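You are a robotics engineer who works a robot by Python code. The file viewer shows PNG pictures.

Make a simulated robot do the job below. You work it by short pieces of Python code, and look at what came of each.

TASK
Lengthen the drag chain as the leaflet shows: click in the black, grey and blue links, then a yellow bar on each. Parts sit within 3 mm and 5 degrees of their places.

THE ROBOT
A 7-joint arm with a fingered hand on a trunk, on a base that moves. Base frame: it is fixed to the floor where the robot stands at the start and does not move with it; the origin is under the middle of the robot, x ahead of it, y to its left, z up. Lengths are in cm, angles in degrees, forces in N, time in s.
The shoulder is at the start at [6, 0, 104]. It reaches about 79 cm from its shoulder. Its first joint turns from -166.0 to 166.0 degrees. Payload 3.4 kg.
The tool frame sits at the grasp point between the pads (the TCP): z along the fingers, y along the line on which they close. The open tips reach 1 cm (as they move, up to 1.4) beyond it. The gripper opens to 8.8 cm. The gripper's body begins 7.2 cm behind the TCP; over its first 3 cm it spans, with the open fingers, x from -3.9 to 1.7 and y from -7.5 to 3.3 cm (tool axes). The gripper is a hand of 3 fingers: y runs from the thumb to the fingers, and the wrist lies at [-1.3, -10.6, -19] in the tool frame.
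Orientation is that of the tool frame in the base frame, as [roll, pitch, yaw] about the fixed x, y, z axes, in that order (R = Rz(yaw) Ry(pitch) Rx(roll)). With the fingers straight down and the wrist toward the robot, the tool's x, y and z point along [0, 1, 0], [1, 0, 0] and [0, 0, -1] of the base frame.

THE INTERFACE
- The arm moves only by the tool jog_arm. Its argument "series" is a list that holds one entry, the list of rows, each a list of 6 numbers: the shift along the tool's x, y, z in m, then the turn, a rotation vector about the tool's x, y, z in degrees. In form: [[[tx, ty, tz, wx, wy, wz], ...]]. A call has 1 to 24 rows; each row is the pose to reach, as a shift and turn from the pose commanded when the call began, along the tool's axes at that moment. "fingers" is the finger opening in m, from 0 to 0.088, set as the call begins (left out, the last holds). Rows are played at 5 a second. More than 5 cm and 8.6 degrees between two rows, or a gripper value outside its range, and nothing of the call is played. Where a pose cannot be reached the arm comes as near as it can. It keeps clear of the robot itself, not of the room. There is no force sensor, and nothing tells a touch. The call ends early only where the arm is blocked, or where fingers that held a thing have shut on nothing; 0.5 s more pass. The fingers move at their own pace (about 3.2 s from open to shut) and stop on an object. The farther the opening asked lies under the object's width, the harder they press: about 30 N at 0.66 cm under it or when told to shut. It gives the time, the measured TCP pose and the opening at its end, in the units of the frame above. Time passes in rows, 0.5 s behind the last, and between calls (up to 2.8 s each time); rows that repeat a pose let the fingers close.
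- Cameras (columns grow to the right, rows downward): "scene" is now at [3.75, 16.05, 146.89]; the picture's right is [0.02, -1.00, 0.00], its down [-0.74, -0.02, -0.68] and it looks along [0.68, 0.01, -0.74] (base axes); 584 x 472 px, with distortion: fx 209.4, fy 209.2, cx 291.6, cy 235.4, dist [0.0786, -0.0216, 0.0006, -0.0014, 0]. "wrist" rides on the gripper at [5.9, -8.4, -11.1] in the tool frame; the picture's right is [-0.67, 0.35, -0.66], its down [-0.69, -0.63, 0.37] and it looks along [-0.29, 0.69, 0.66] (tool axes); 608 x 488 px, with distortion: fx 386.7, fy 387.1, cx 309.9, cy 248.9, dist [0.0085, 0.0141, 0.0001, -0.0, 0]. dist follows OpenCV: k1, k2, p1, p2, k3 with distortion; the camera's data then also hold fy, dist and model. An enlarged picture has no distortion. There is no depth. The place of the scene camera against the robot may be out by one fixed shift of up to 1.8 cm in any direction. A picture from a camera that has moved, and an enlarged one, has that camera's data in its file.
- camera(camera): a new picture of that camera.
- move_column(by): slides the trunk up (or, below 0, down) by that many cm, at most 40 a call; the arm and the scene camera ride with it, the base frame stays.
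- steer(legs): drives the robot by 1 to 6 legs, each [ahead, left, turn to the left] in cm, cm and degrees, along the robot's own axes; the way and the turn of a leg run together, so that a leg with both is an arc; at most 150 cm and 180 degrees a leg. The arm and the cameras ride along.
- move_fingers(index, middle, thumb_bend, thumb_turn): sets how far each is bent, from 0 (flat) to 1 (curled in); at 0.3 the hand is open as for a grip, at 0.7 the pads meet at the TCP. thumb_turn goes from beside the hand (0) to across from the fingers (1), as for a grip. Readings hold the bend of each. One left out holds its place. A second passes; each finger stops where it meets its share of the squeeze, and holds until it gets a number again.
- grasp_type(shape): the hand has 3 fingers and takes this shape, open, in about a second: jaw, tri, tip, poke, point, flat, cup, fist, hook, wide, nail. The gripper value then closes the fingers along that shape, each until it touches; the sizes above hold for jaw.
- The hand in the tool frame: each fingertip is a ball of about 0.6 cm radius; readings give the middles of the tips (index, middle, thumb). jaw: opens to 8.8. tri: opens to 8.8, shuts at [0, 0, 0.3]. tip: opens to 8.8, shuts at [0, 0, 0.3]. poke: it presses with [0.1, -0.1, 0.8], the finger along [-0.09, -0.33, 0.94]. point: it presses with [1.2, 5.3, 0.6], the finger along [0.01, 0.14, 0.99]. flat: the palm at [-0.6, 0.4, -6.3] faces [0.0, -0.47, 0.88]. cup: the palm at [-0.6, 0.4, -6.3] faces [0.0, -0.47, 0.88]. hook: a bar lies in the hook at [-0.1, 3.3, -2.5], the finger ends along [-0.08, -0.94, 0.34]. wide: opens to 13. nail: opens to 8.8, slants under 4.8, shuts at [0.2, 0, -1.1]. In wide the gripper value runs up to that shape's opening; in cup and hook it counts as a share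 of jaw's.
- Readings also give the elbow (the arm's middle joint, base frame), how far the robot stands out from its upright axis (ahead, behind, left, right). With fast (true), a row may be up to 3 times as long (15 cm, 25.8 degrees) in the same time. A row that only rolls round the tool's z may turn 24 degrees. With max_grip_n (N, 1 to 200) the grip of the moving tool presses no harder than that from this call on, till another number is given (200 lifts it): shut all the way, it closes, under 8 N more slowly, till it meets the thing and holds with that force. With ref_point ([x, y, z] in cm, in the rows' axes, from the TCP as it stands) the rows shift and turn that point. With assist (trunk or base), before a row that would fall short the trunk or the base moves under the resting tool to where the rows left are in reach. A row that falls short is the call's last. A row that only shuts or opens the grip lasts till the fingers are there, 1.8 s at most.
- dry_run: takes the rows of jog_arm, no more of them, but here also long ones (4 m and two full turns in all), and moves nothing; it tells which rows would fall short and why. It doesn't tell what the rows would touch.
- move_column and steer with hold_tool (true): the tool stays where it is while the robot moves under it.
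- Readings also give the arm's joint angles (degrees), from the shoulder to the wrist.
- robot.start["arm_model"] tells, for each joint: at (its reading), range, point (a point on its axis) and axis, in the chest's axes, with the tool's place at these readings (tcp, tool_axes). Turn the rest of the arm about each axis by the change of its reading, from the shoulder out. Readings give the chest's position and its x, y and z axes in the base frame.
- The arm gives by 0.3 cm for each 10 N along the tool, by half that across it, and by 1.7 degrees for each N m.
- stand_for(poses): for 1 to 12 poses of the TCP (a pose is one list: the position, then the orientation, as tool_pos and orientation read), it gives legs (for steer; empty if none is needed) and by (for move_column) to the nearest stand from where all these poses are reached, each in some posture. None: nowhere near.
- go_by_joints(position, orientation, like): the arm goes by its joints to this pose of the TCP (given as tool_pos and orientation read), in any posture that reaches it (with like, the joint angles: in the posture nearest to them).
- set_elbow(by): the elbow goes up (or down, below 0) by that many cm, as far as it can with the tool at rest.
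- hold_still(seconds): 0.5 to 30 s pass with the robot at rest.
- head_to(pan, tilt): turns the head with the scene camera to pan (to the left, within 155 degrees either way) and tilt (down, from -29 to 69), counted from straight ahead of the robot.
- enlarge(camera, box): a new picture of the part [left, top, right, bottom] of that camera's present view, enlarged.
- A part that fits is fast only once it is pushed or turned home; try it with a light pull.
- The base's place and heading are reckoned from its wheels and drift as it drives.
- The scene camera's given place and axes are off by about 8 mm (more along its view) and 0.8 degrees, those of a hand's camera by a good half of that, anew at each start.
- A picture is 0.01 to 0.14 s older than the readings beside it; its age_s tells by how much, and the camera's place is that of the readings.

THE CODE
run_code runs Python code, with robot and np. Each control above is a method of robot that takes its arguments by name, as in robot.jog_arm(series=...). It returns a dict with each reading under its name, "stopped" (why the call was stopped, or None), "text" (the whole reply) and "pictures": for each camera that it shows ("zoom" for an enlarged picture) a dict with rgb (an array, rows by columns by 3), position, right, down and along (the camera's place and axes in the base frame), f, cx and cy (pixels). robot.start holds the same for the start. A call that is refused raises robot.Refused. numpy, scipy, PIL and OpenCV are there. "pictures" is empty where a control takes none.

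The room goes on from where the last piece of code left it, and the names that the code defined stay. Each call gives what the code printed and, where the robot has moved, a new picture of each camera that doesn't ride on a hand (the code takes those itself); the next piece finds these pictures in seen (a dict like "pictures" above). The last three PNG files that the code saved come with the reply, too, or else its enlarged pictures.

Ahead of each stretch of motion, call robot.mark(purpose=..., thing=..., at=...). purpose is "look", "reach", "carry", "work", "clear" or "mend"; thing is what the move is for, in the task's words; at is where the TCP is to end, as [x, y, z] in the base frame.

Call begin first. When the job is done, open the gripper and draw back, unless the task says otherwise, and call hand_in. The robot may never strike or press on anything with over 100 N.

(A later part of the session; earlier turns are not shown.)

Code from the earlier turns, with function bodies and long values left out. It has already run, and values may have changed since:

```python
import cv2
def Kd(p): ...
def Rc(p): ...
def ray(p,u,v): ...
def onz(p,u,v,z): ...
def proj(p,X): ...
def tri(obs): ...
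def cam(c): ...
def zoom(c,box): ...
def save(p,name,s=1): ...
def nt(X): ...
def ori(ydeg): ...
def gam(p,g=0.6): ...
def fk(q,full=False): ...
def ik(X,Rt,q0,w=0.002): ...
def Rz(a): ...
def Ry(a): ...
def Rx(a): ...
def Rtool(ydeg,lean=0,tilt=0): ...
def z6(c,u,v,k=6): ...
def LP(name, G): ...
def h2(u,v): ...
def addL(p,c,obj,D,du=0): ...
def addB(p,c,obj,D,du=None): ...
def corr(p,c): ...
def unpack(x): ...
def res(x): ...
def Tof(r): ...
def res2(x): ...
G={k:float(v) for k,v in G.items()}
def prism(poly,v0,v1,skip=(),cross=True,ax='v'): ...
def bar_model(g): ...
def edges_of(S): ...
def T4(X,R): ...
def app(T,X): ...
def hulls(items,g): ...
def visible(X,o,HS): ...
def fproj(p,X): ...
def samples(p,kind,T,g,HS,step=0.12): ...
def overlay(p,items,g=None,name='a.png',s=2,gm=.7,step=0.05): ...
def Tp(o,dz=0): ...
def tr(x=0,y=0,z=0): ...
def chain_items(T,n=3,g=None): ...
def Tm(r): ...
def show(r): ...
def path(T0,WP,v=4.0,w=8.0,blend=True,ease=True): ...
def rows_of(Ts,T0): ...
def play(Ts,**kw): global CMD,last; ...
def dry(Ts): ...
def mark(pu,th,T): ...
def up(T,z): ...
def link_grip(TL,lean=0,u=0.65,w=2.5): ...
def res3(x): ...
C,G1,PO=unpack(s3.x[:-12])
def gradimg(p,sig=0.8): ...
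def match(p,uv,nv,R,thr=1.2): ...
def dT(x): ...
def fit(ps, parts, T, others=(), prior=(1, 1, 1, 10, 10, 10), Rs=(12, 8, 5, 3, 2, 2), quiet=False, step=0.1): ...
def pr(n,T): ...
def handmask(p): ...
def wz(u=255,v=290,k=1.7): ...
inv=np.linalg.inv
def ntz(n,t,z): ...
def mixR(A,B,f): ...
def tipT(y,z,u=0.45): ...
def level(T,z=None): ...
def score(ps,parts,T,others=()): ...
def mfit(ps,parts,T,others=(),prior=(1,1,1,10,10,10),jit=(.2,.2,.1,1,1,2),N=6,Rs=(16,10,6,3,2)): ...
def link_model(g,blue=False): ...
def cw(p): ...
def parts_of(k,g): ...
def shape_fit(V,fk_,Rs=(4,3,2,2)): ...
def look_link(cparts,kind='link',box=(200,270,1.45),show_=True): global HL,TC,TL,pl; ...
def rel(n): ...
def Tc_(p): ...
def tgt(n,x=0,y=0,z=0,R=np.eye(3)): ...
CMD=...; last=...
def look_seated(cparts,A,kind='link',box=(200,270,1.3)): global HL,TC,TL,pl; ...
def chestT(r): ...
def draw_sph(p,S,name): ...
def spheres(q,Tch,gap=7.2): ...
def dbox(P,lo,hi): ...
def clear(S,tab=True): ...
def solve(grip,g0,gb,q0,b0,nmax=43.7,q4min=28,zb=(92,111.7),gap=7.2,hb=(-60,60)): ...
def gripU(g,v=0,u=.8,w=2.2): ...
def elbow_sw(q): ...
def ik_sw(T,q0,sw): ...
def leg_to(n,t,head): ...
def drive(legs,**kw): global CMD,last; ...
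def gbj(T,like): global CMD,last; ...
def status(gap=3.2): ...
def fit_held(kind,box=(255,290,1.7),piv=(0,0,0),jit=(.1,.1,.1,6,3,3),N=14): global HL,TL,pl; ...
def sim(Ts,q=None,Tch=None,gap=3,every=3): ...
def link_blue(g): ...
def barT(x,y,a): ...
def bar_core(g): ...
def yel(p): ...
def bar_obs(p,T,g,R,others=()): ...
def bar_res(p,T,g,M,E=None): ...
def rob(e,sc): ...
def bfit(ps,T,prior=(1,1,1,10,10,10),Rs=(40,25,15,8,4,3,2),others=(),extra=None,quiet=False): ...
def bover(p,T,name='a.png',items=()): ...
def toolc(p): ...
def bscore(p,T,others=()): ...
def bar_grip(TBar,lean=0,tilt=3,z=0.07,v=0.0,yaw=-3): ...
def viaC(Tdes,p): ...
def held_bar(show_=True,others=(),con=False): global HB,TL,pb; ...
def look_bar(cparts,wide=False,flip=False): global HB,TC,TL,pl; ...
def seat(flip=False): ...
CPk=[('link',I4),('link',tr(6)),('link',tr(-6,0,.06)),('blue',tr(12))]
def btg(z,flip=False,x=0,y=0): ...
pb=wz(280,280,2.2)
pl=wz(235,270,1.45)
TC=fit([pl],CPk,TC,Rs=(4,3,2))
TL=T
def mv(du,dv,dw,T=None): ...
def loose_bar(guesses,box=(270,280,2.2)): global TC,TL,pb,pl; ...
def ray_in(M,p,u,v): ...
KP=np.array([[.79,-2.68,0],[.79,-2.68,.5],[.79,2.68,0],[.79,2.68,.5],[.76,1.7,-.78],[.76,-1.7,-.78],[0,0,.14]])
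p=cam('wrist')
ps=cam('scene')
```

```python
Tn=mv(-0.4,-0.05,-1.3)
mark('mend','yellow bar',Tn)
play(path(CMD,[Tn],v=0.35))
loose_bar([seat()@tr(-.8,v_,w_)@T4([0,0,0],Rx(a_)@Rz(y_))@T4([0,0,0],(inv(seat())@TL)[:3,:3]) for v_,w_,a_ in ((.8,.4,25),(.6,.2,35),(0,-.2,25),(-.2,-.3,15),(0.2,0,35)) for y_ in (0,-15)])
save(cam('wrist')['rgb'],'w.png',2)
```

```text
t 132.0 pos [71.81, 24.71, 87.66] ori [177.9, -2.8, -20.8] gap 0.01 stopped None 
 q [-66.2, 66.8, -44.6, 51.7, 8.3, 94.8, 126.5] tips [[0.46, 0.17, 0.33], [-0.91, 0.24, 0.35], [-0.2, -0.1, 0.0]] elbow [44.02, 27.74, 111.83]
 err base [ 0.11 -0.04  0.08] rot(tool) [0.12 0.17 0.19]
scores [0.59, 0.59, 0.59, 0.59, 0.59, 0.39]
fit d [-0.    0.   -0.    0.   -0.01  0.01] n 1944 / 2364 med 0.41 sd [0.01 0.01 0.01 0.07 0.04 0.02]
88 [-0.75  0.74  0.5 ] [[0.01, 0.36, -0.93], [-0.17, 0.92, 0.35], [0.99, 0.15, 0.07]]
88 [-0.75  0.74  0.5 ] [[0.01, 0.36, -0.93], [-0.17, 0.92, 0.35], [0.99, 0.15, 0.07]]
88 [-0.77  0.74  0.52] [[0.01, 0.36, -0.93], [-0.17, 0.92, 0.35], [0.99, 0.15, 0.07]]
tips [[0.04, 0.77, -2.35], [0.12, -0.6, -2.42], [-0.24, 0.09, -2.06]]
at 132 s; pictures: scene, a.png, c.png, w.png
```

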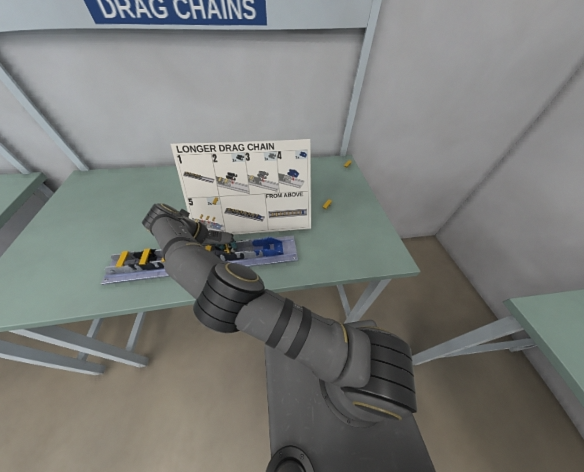

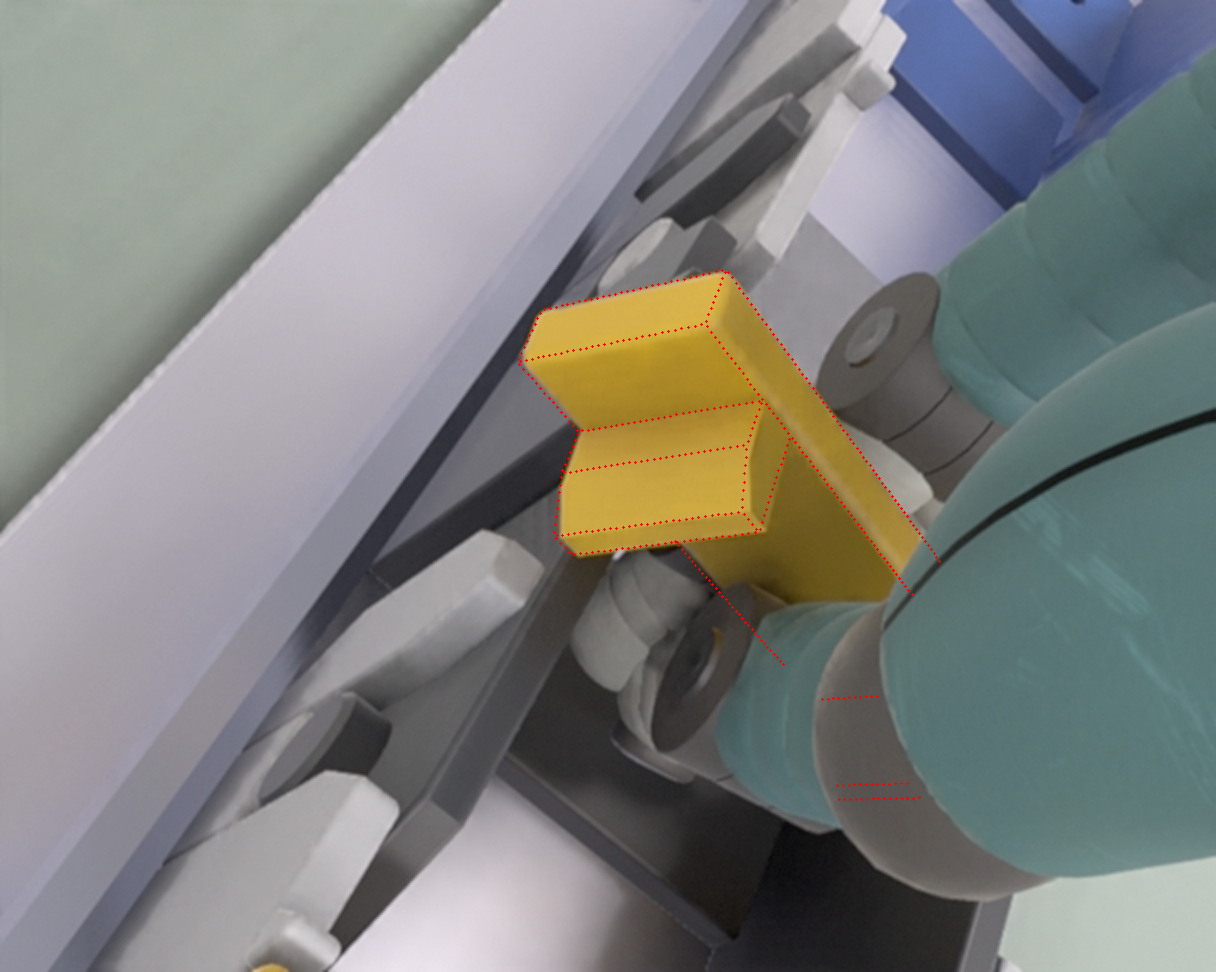

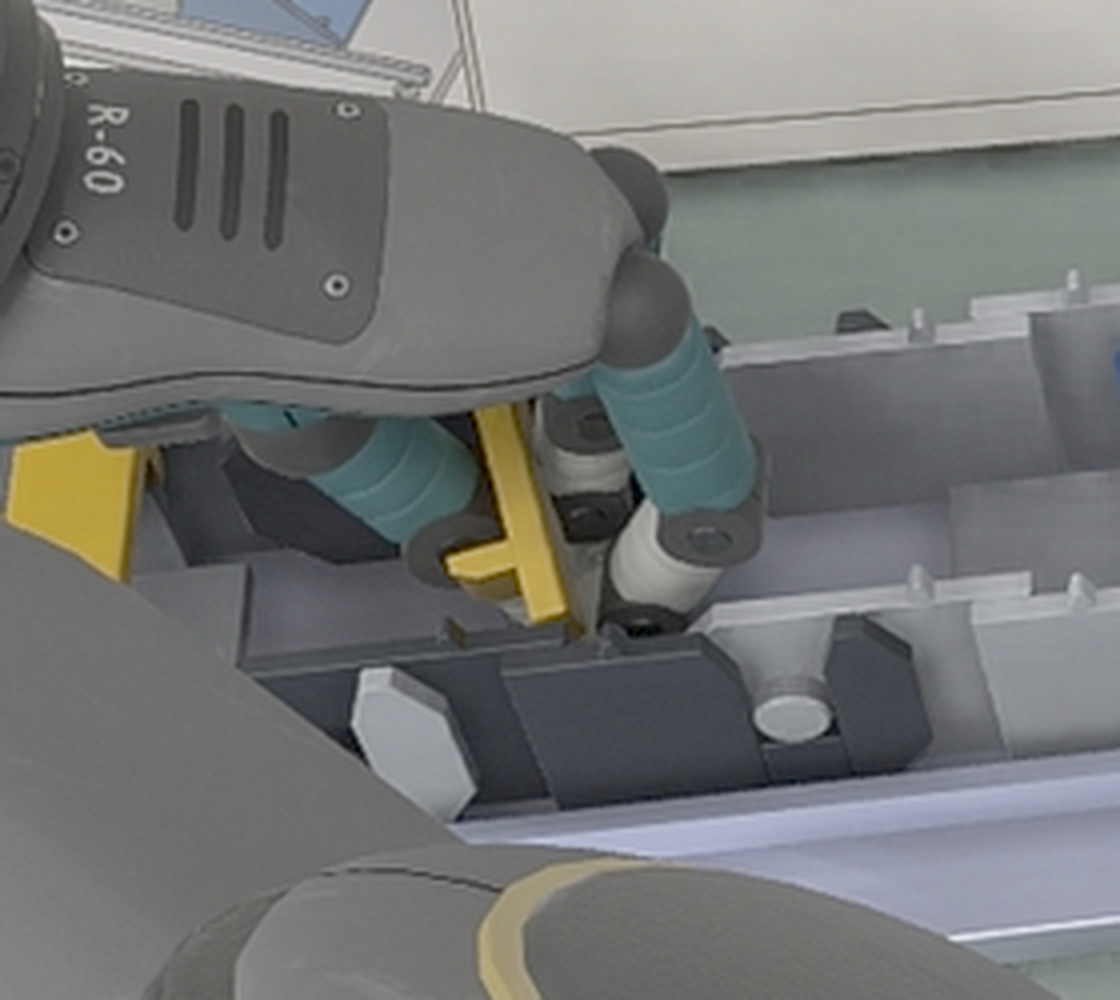

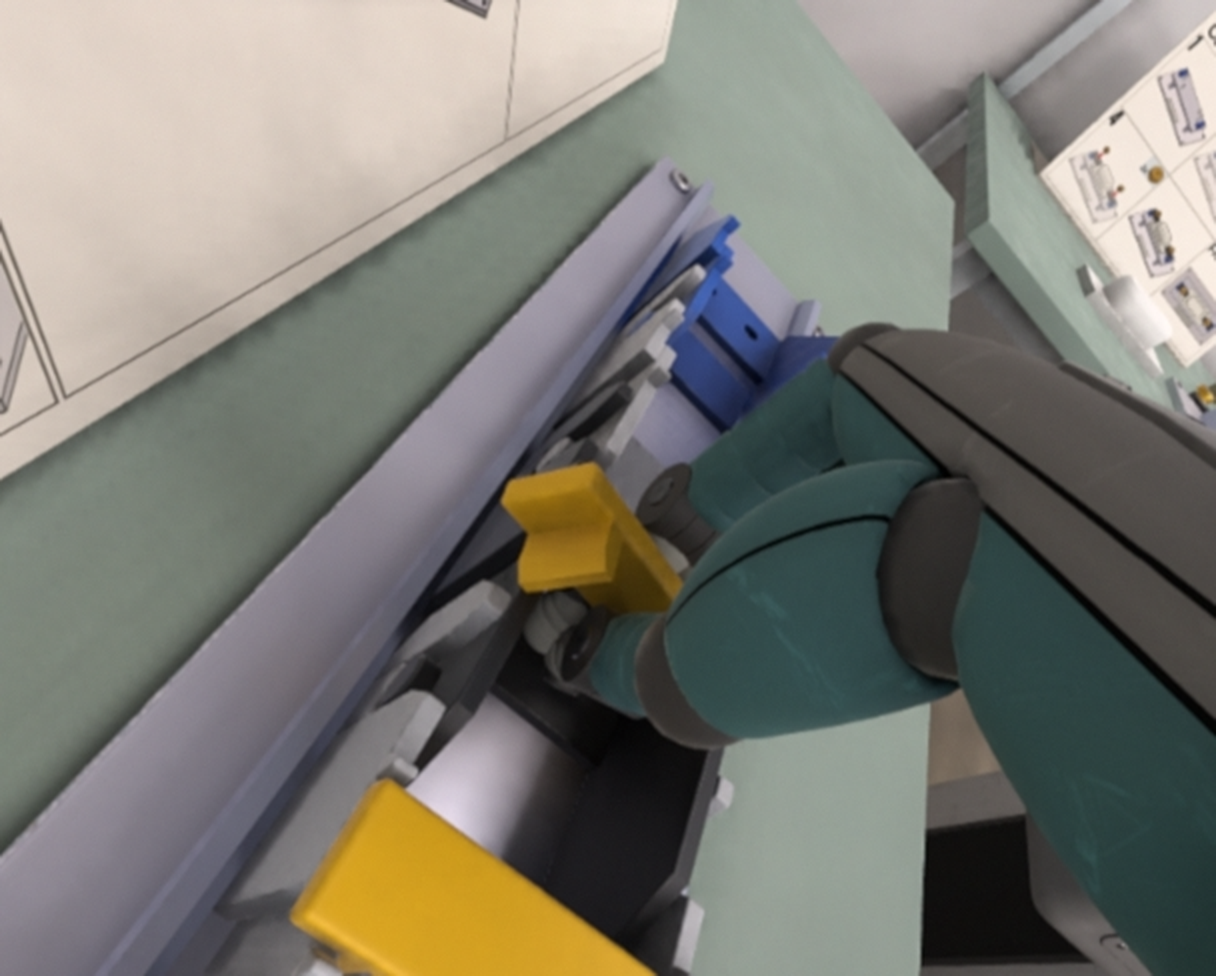

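```python
Tn=mv(-0.3,0.0,0.2)
mark('mend','yellow bar',Tn)
play([mv(-.1,0,0.03),mv(-.2,0,0.1),Tn,Tn],fingers=0.013,max_grip_n=5)
D0=inv(seat())@TL
loose_bar([TL]+[seat()@tr(-.7,v_,w_)@T4([0,0,0],Rx(a_)@D0[:3,:3]@Ry(r_)) for v_,w_,a_ in ((.7,.3,3),(.7,.1,0),(.6,-.4,20),(.3,-1,25)) for r_ in (0,-25,25)])
save(cam('wrist')['rgb'],'w.png',2)
```

```text
t 133.3 pos [71.99, 25.09, 87.68] ori [178.0, -2.7, -20.7] gap 1.1 stopped None 
 q [-65.8, 67.2, -44.4, 50.5, 8.4, 95.5, 126.6] tips [[0.51, 1.25, 0.24], [-0.87, 1.16, 0.32], [-0.1, -1.25, 0.28]] elbow [44.61, 27.5, 111.9]
 err base [ 0.18  0.06 -0.1 ] rot(tool) [0.22 0.08 0.08]
scores [0.56, 0.56, 0.56, 0.56, 0.56, 0.56]
fit d [ 0.   -0.   -0.    0.01  0.    0.  ] n 1900 / 2404 med 0.39 sd [0.01 0.01 0.01 0.08 0.05 0.02]
125 [-0.51  0.73  0.44] [[-0.25, 0.35, -0.91], [-0.12, 0.92, 0.38], [0.96, 0.2, -0.19]]
125 [-0.51  0.73  0.44] [[-0.25, 0.35, -0.91], [-0.12, 0.92, 0.38], [0.96, 0.2, -0.19]]
125 [-0.51  0.73  0.44] [[-0.25, 0.35, -0.91], [-0.12, 0.92, 0.38], [0.96, 0.2, -0.19]]
tips [[0.81, 0.8, -2.17], [0.74, -0.58, -2.32], [-1.68, 0.16, -2.34]]
at 133 s; pictures: scene, a.png, c.png, w.png
```

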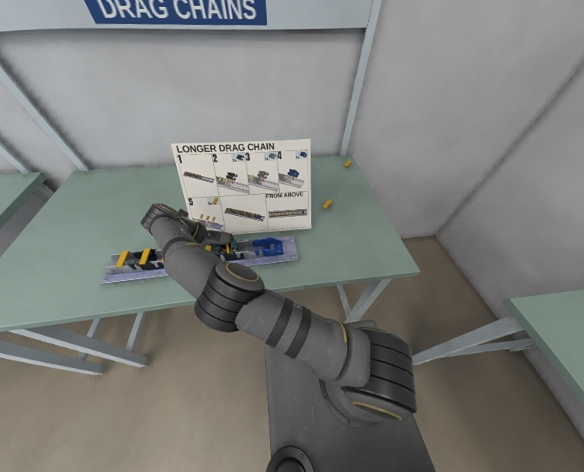

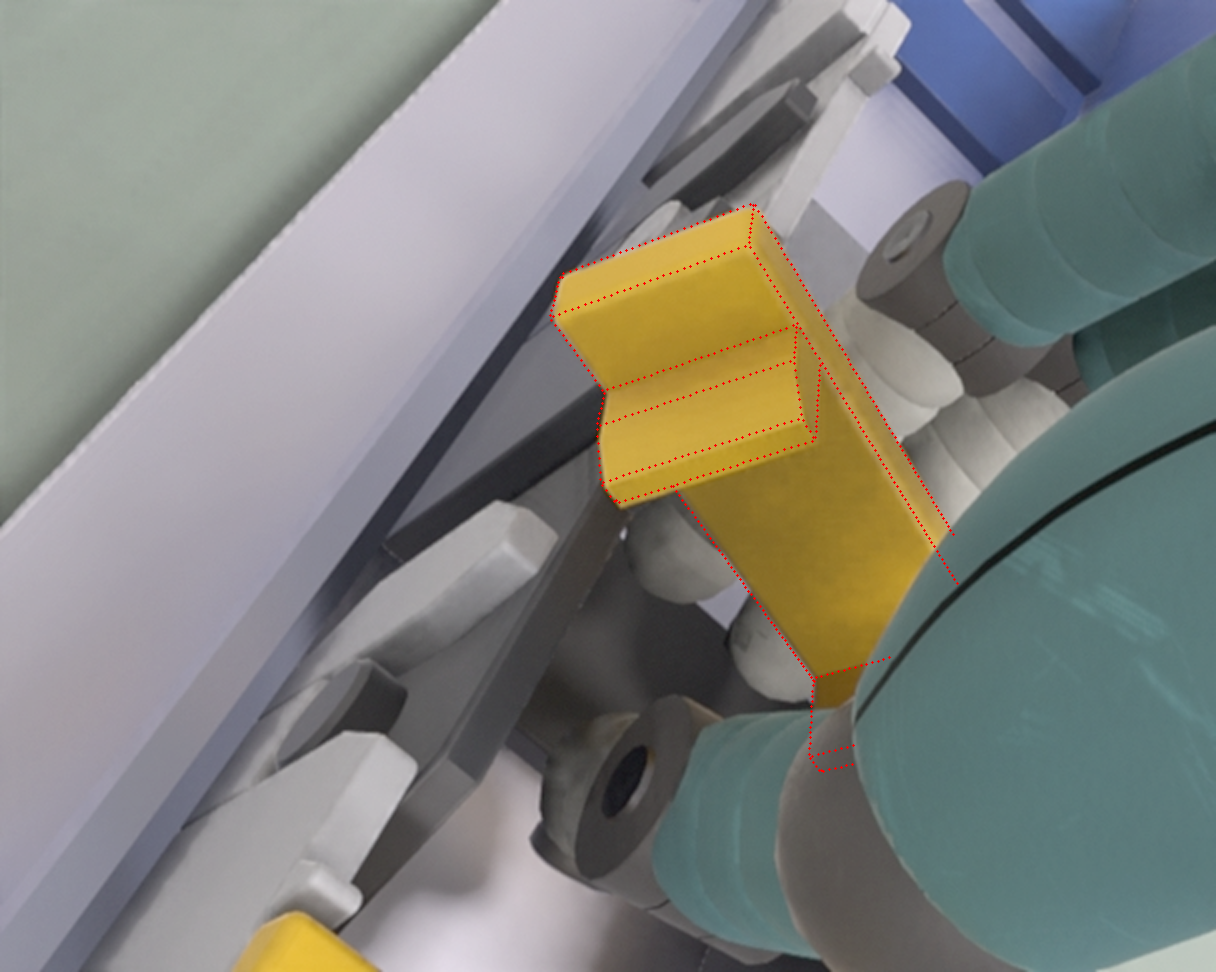

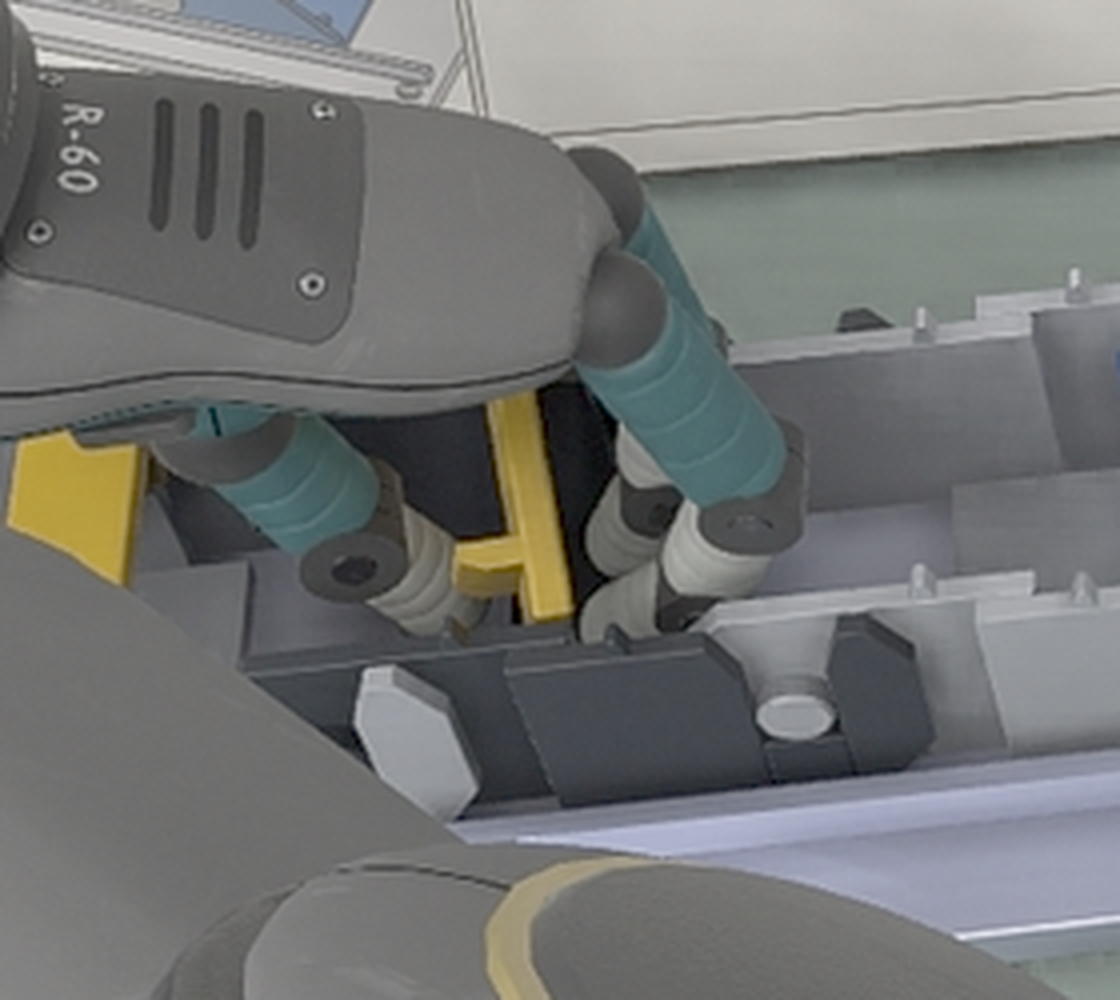

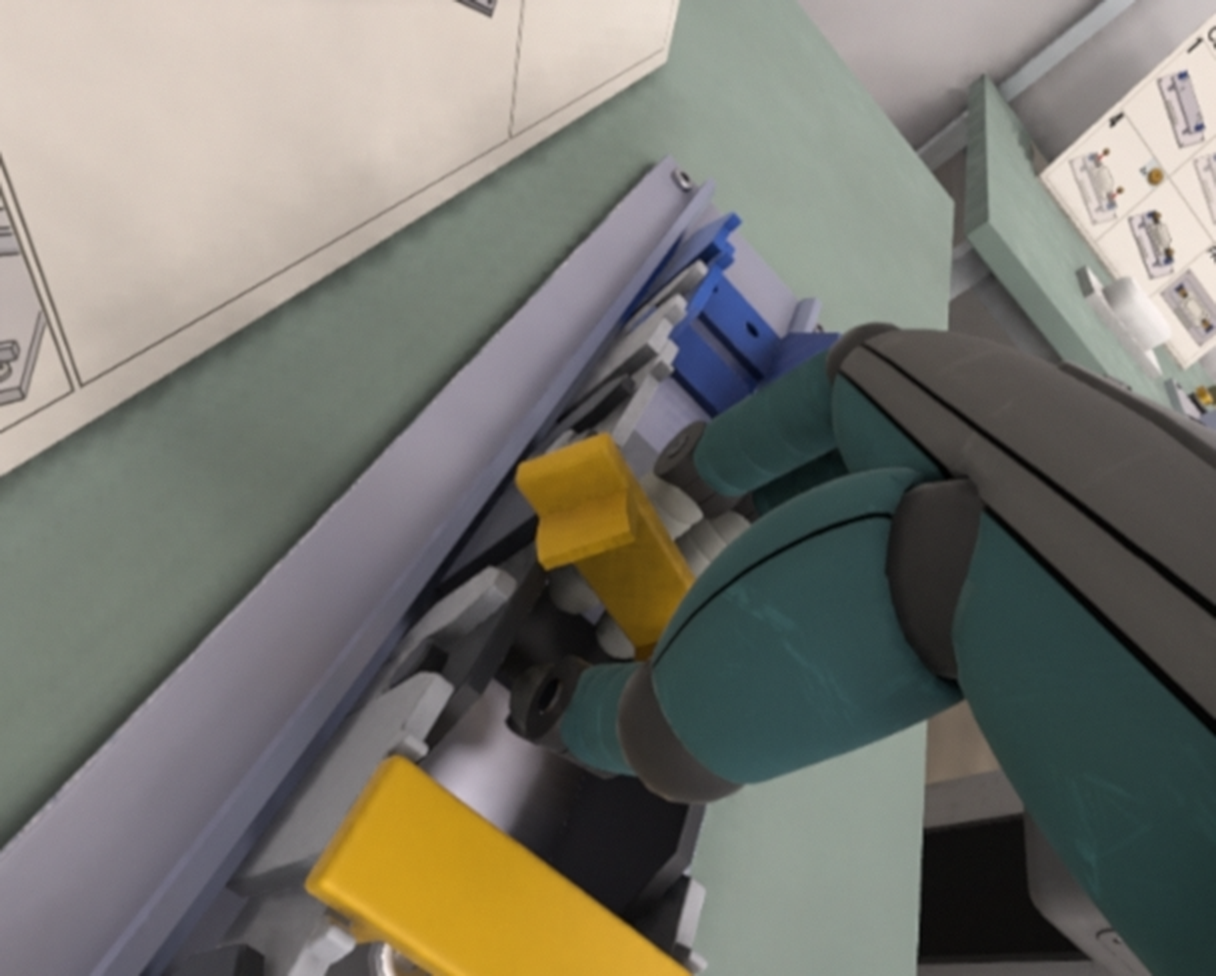

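```python
def bar_dist(X,T):
    P=app(inv(T),X);bx=[((0,0,G['bt']/2),(G['bw'],G['bl'],G['bt']/2))]+[((0,s*(G['l0']+G['l1'])/2,-G['lh']/2),(G['lw'],(G['l1']-G['l0'])/2,G['lh']/2)) for s in (1,-1)]
    return np.min([np.linalg.norm(np.maximum(np.abs(P-c)-h,0),axis=1) for c,h in bx],0)
# tool in bar frame: x_t = bar y, y_t = bar z, z_t = bar x
RS=np.array([[0,1,0],[0,0,1],[1,0,0]],float).T
Gs=T4([0.05,0.05,0.25],RS)@tr(0.1,0.0,-0.3)
Tdes=TL@Gs;Tg=viaC(Tdes,pb)
pr('rel',inv(CMD)@Tg)
Ts=path(CMD,[Tg],v=0.6,w=5)
tips=np.array(last['fingertips']);off=toolc(pb)@inv(CMD)
for T in Ts:
    Tt=T@inv(CMD)@toolc(pb);X=app(Tt,tips);print(bar_dist(X,TL).round(2),app(inv(seat()),X).round(2).tolist())
sim(Ts)
for phi in (30,40):
    Tb_=seat()@tr(0.75,0,0)@T4([0,0,0],Ry(90-phi))@tr(-G['bw'],0,0)
    Tp=Tb_@Gs;print(phi,(inv(seat())@Tp).round(2))
    sim(Ts+path(Tg,[up(Tg,1.5),up(Tp,1.5),Tp]))
```

```text
rel [ 0.65  0.39 -2.57] [14.28 20.38 -5.6 ]
[1.7  1.28 1.65] [[0.82, 0.87, -1.96], [0.76, -0.51, -2.14], [-1.67, 0.2, -2.09]]
[1.46 1.12 1.3 ] [[0.83, 1.01, -1.54], [0.8, -0.35, -1.79], [-1.64, 0.28, -1.6]]
[1.27 1.01 1.08] [[0.84, 1.15, -1.11], [0.84, -0.2, -1.44], [-1.61, 0.36, -1.1]]
[1.15 0.97 0.96] [[0.85, 1.29, -0.68], [0.86, -0.04, -1.08], [-1.58, 0.43, -0.61]]
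[1.09 0.96 0.94] [[0.85, 1.43, -0.24], [0.89, 0.13, -0.71], [-1.54, 0.49, -0.12]]
[1.04 0.94 0.98] [[0.86, 1.56, 0.2], [0.91, 0.29, -0.34], [-1.5, 0.56, 0.38]]
[1.02 0.93 1.  ] [[0.86, 1.63, 0.43], [0.91, 0.38, -0.16], [-1.48, 0.59, 0.62]]
0 [-68.  64. -45.  56.   8.  91. 127.] 0.0 -3.2 27 3
3 [-79.  54. -49.  77.   5.  72. 129.] 0.0 -2.3 26 3
6 [-87.  47. -54.  90.   3.  57. 132.] 0.0 -1.5 26 3
30 [[-0.    0.87  0.5   0.45]
 [ 1.   -0.   -0.    0.15]
 [-0.    0.5  -0.87  1.01]
 [ 0.    0.    0.    1.  ]]
0 [-68.  64. -45.  56.   8.  91. 127.] 0.0 -3.2 27 3
3 [-79.  54. -49.  77.   5.  72. 129.] 0.0 -2.3 26 3
6 [-87.  47. -54.  90.   3.  57. 132.] 0.0 -1.5 26 3
9 [-79.  57. -52.  70.   2.  81. 129.] 0.0 0.6 26 3
12 [-64.  78. -51.  31.   0. 115. 122.] 0.66 0.1 27 3
14 [-66.  81. -54.  33.   0. 115. 120.] 2.55 -1.6 27 3
40 [[-0.    0.77  0.64  0.28]
 [ 1.   -0.   -0.    0.15]
 [-0.    0.64 -0.77  0.95]
 [ 0.    0.    0.    1.  ]]
0 [-68.  64. -45.  56.   8.  91. 127.] 0.0 -3.2 27 3
3 [-79.  54. -49.  77.   5.  72. 129.] 0.0 -2.3 26 3
6 [-87.  47. -54.  90.   3.  57. 132.] 0.0 -1.5 26 3
9 [-80.  58. -52.  70.   1.  81. 130.] 0.0 0.6 27 3
12 [-65.  80. -54.  30.  -0. 115. 122.] 0.54 -0.0 27 3
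15 [-70.  85. -62.  35.   0. 115. 116.] 4.08 -1.8 27 3
at 133 s; pictures: none, as the robot has not moved
```

```python
Gs=T4([0.0,0.05,0.25],RS)@tr(0.1,0.0,-0.3)
Tg=viaC(TL@Gs,pb)
mark('mend','yellow bar',Tg)
play(path(CMD,[Tg],v=0.5,w=4))
loose_bar([TL])
print(app(inv(TL)@toolc(pb),np.array(last['fingertips'])).round(2).tolist())
```

```text
t 135.3 pos [72.31, 24.63, 90.44] ori [-168.2, -22.7, -14.2] gap 1.1 stopped None 
 q [-86.8, 47.9, -54.5, 89.7, 4.6, 56.9, 130.9] tips [[0.51, 1.25, 0.24], [-0.88, 1.32, 0.34], [-0.01, -1.3, 0.25]] elbow [36.05, 29.17, 120.35]
 err base [0.13 0.06 0.01] rot(tool) [ 0.16 -0.03  0.11]
scores [0.28, 0.28, 0.28, 0.28, 0.27, 0.26]
fit d [ 0.   -0.01 -0.03 -0.25 -0.18  0.02] n 1122 / 2115 med 0.46 sd [0.01 0.01 0.03 0.2  0.1  0.04]
116 [-0.67  0.35  0.86] [[-0.23, 0.34, -0.91], [-0.1, 0.93, 0.37], [0.97, 0.18, -0.18]]
tips [[0.87, 1.38, 0.56], [1.06, 0.15, -0.07], [-1.52, 0.41, 0.87]]
[[0.27, 0.69, 1.73], [0.39, -0.7, 1.8], [0.21, 0.15, -0.82]]
at 135 s; pictures: scene, a.png, c.png
```

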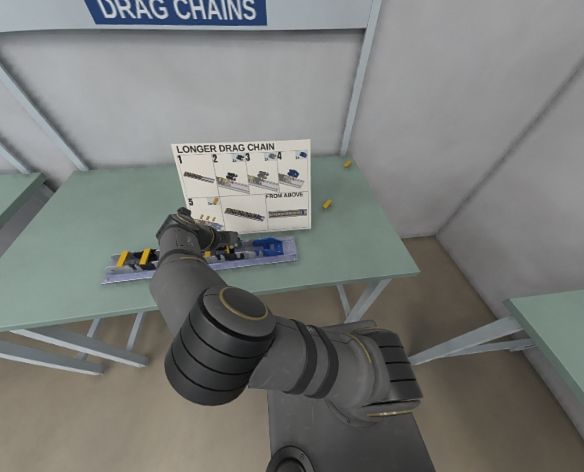

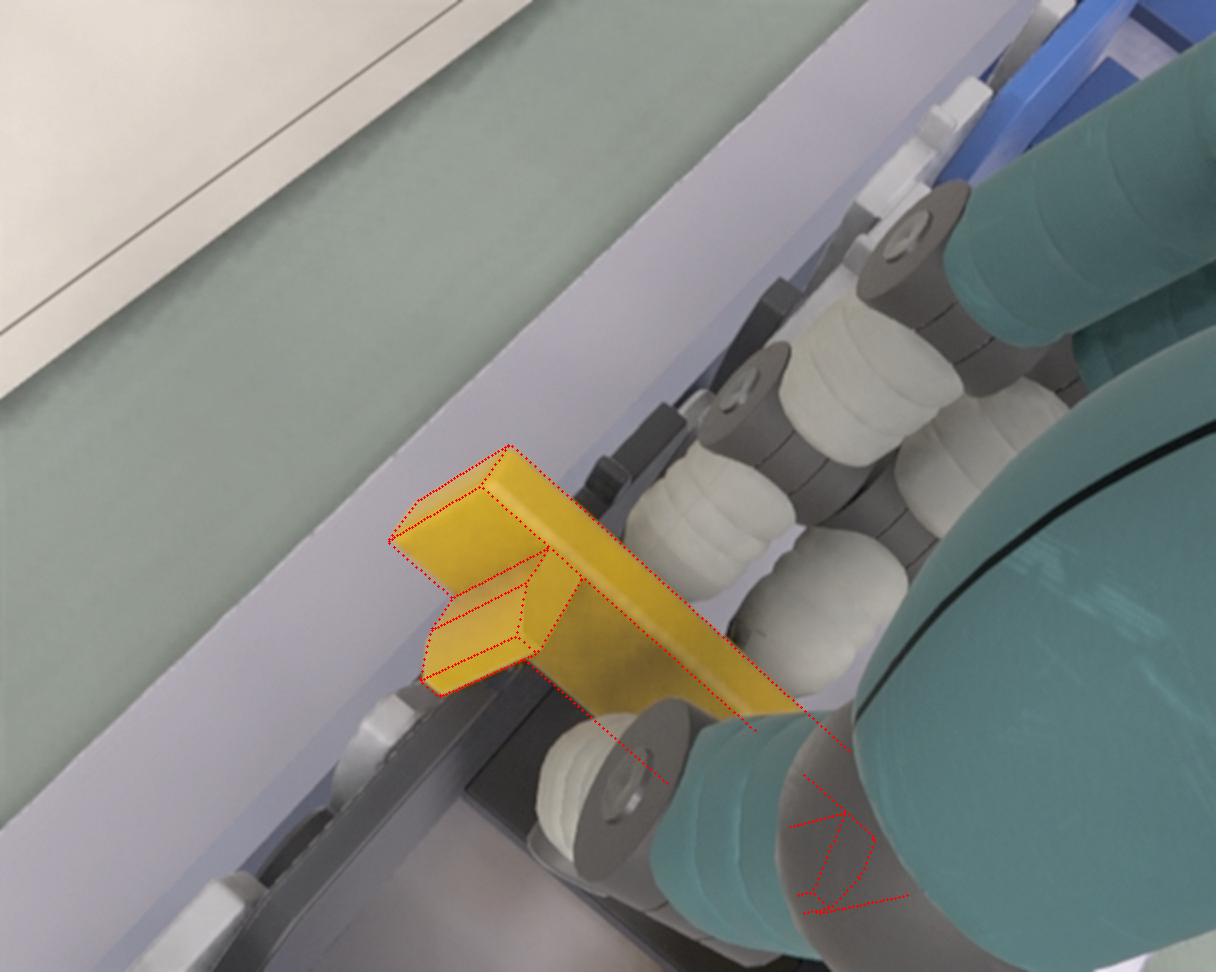

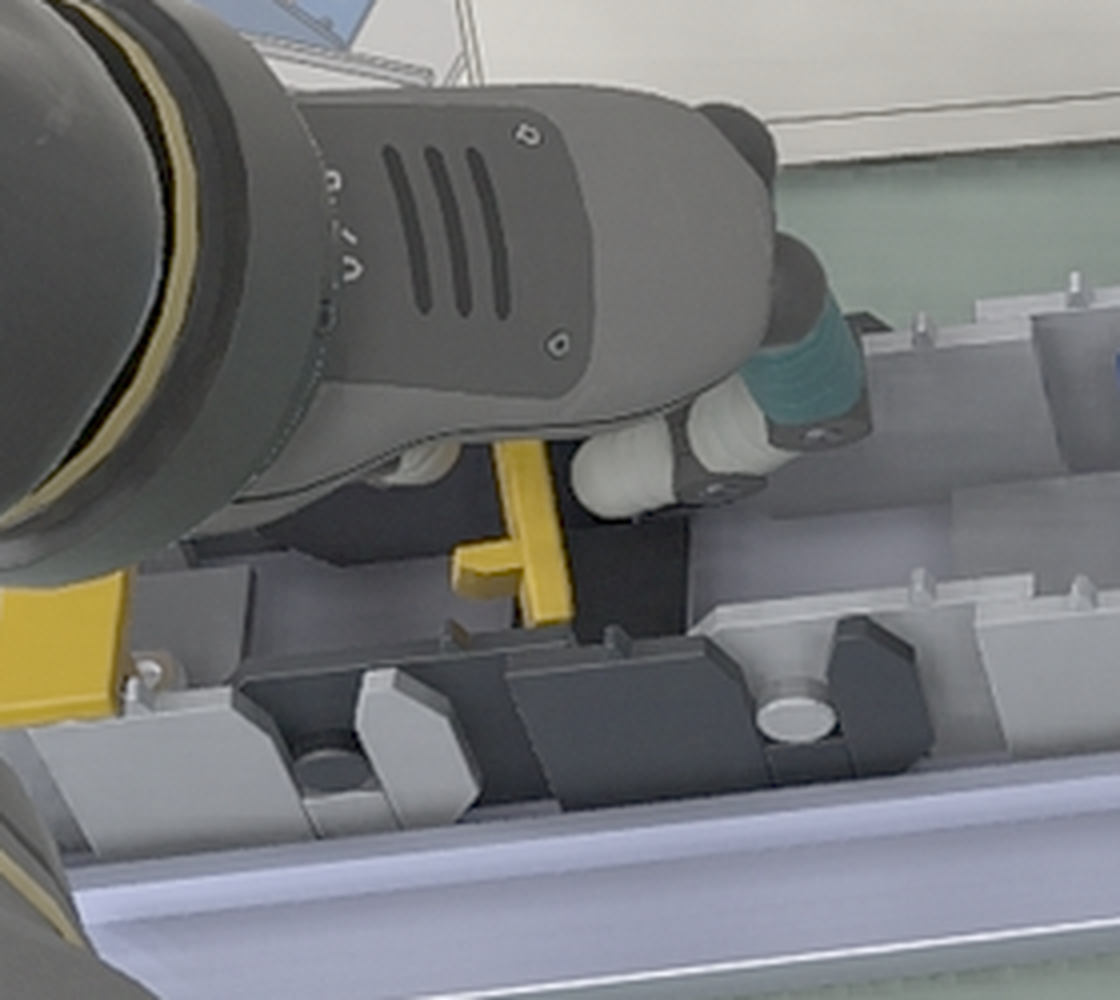

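```python
TC=mfit([pl],CPk,TC,others=[('bar',TL)],jit=(.4,.4,.4,.3,.3,.5),prior=(1,1,1,1,1,2),N=24,Rs=(16,10,6,3,2));pr('link',TC)
D=inv(seat())@TL;print(D.round(2))
print('tips',app(inv(seat())@toolc(pb),np.array(last['fingertips'])).round(2).tolist())
Zs=corr(z6('scene',225,245),C['s'])
TLs=bfit([Zs],TL,(.5,.5,.5,.1,.1,.1),Rs=(12,8,4,3,2))
print((inv(TL)@TLs)[:3,3])
im=cv2.resize(gam(Zs)[180:330,240:400],None,fx=7,fy=7,interpolation=cv2.INTER_CUBIC).copy()
X=app(toolc(pb),np.array(last['fingertips']))
sh=TLs[:3,3]-TL[:3,3]
for x in X:
    uv=(fproj(Zs,(x+sh)[None])[0]-[240,180]+.5)*7;cv2.circle(im,tuple(uv.round().astype(int)),int(0.6*Zs['f']/np.linalg.norm(x-Zs['position'])*7),(255,0,0),1)
for sx in (-1,1):
  for sy in (-1,1):
    for z in (0,G['bt']):
        uv=(fproj(Zs,app(TLs,np.array([[sx*G['bw'],sy*G['bl'],z]])))[0]-[240,180]+.5)*7;cv2.circle(im,tuple(uv.round().astype(int)),3,(0,0,255),-1)
save(im,'c.png');overlay(pl,[(k,TC@A) for k,A in CPk]+[('bar',TL)])
```

```text
scores [0.49, 0.49, 0.48, 0.34, 0.32, 0.32, 0.31, 0.29, 0.29, 0.27, 0.26, 0.25, 0.25, 0.24, 0.24, 0.24, 0.2, 0.19, 0.19, 0.18, 0.17, 0.17, 0.16, 0.15]
fit d [ 0.   -0.01 -0.   -0.1  -0.02 -0.01] n 1315 / 1719 med 0.39 sd [0.01 0.01 0.02 0.18 0.07 0.03]
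link [71.33 24.78 85.9 ] [  -0.36   -0.17 -111.24]
[[-0.22 -0.11  0.97 -0.7 ]
 [ 0.35  0.92  0.18  0.65]
 [-0.91  0.38 -0.17  0.89]
 [ 0.    0.    0.    1.  ]]
tips [[0.84, 1.69, 0.61], [1.04, 0.47, -0.04], [-1.55, 0.7, 0.89]]
bfit d [-0.24  0.26  0.29 -0.01  0.01  0.  ] n 123 / 289 med 0.43 sd [0.46 0.13 0.02 0.1  0.1  0.1 ]
[-0.24  0.26  0.29]
at 135 s; pictures: c.png, a.png
```

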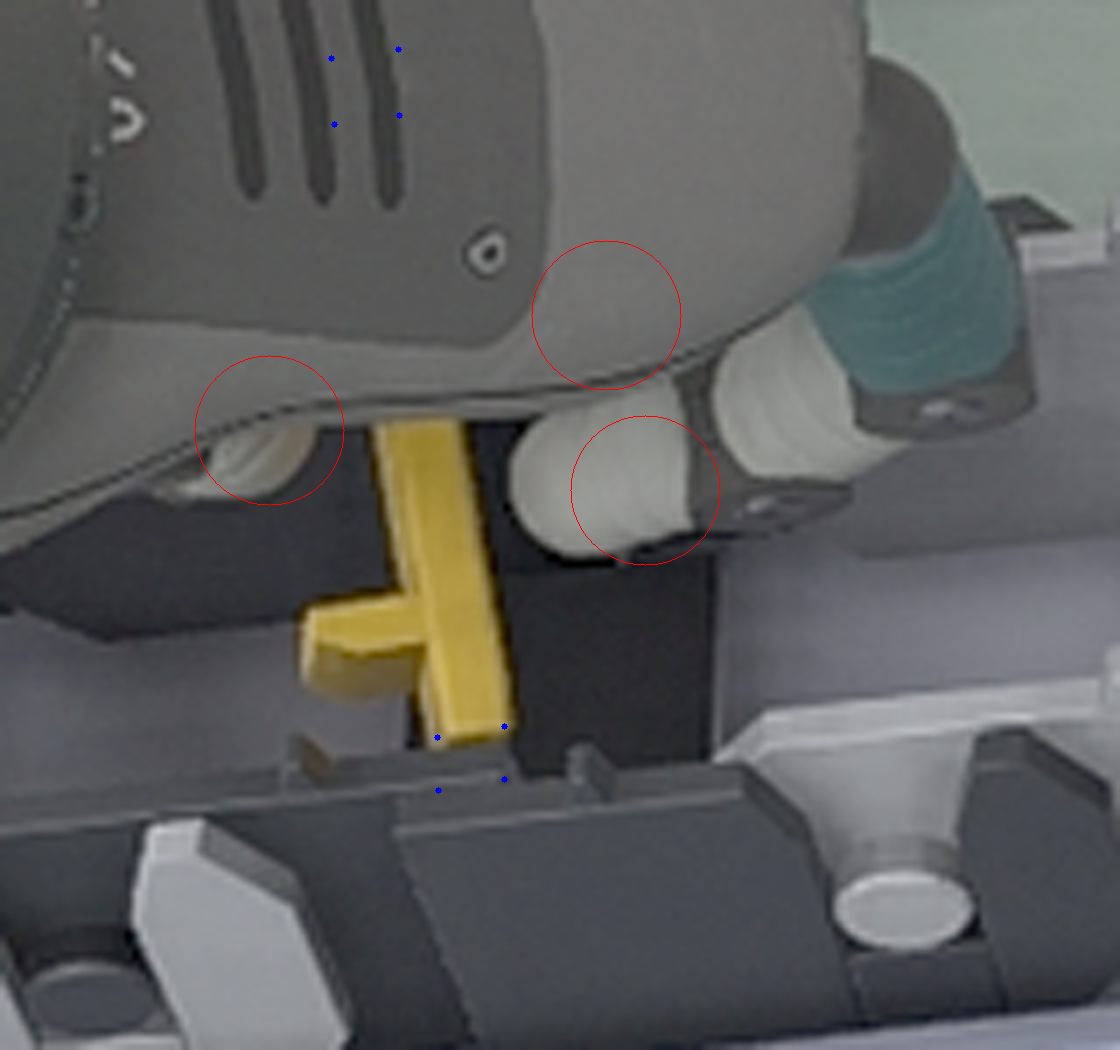

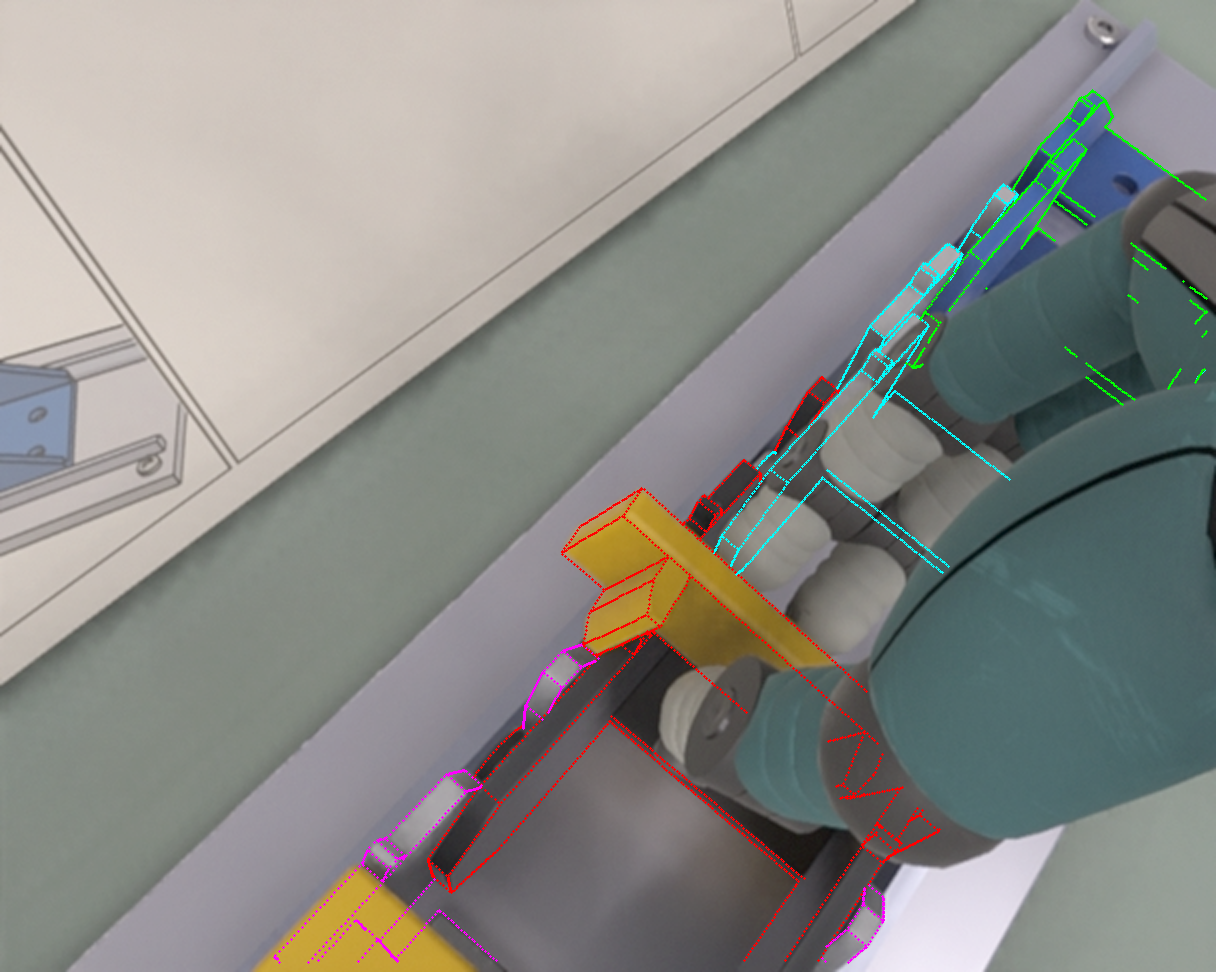

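```python
play([CMD],fingers=0.0,max_grip_n=5)
loose_bar([TL])
print(app(inv(TL)@toolc(pb),np.array(last['fingertips'])).round(2).tolist())
```

```text
t 136.3 pos [72.32, 24.64, 90.43] ori [-168.3, -22.7, -14.2] gap 0.18 stopped None 
 q [-86.8, 48.0, -54.4, 89.5, 4.6, 57.0, 130.9] tips [[0.56, 0.74, 0.29], [-1.06, 0.61, 0.31], [-0.05, -0.71, 0.18]] elbow [36.23, 29.16, 120.01]
 err base [0.14 0.07 0.  ] rot(tool) [ 0.06 -0.03  0.11]
scores [0.47, 0.46, 0.46, 0.46, 0.46, 0.41]
fit d [ 0.   -0.   -0.   -0.04 -0.03 -0.01] n 1461 / 1969 med 0.39 sd [0.01 0.01 0.02 0.17 0.07 0.03]
101 [-0.68  0.72  0.7 ] [[-0.23, 0.38, -0.89], [-0.05, 0.91, 0.41], [0.97, 0.14, -0.19]]
tips [[0.33, 1.66, 0.67], [0.38, 0.16, 0.05], [-0.97, 0.77, 0.81]]
[[0.16, 0.79, 1.11], [0.13, -0.84, 1.07], [-0.0, 0.1, -0.3]]
at 136 s; pictures: scene, a.png, c.png
```

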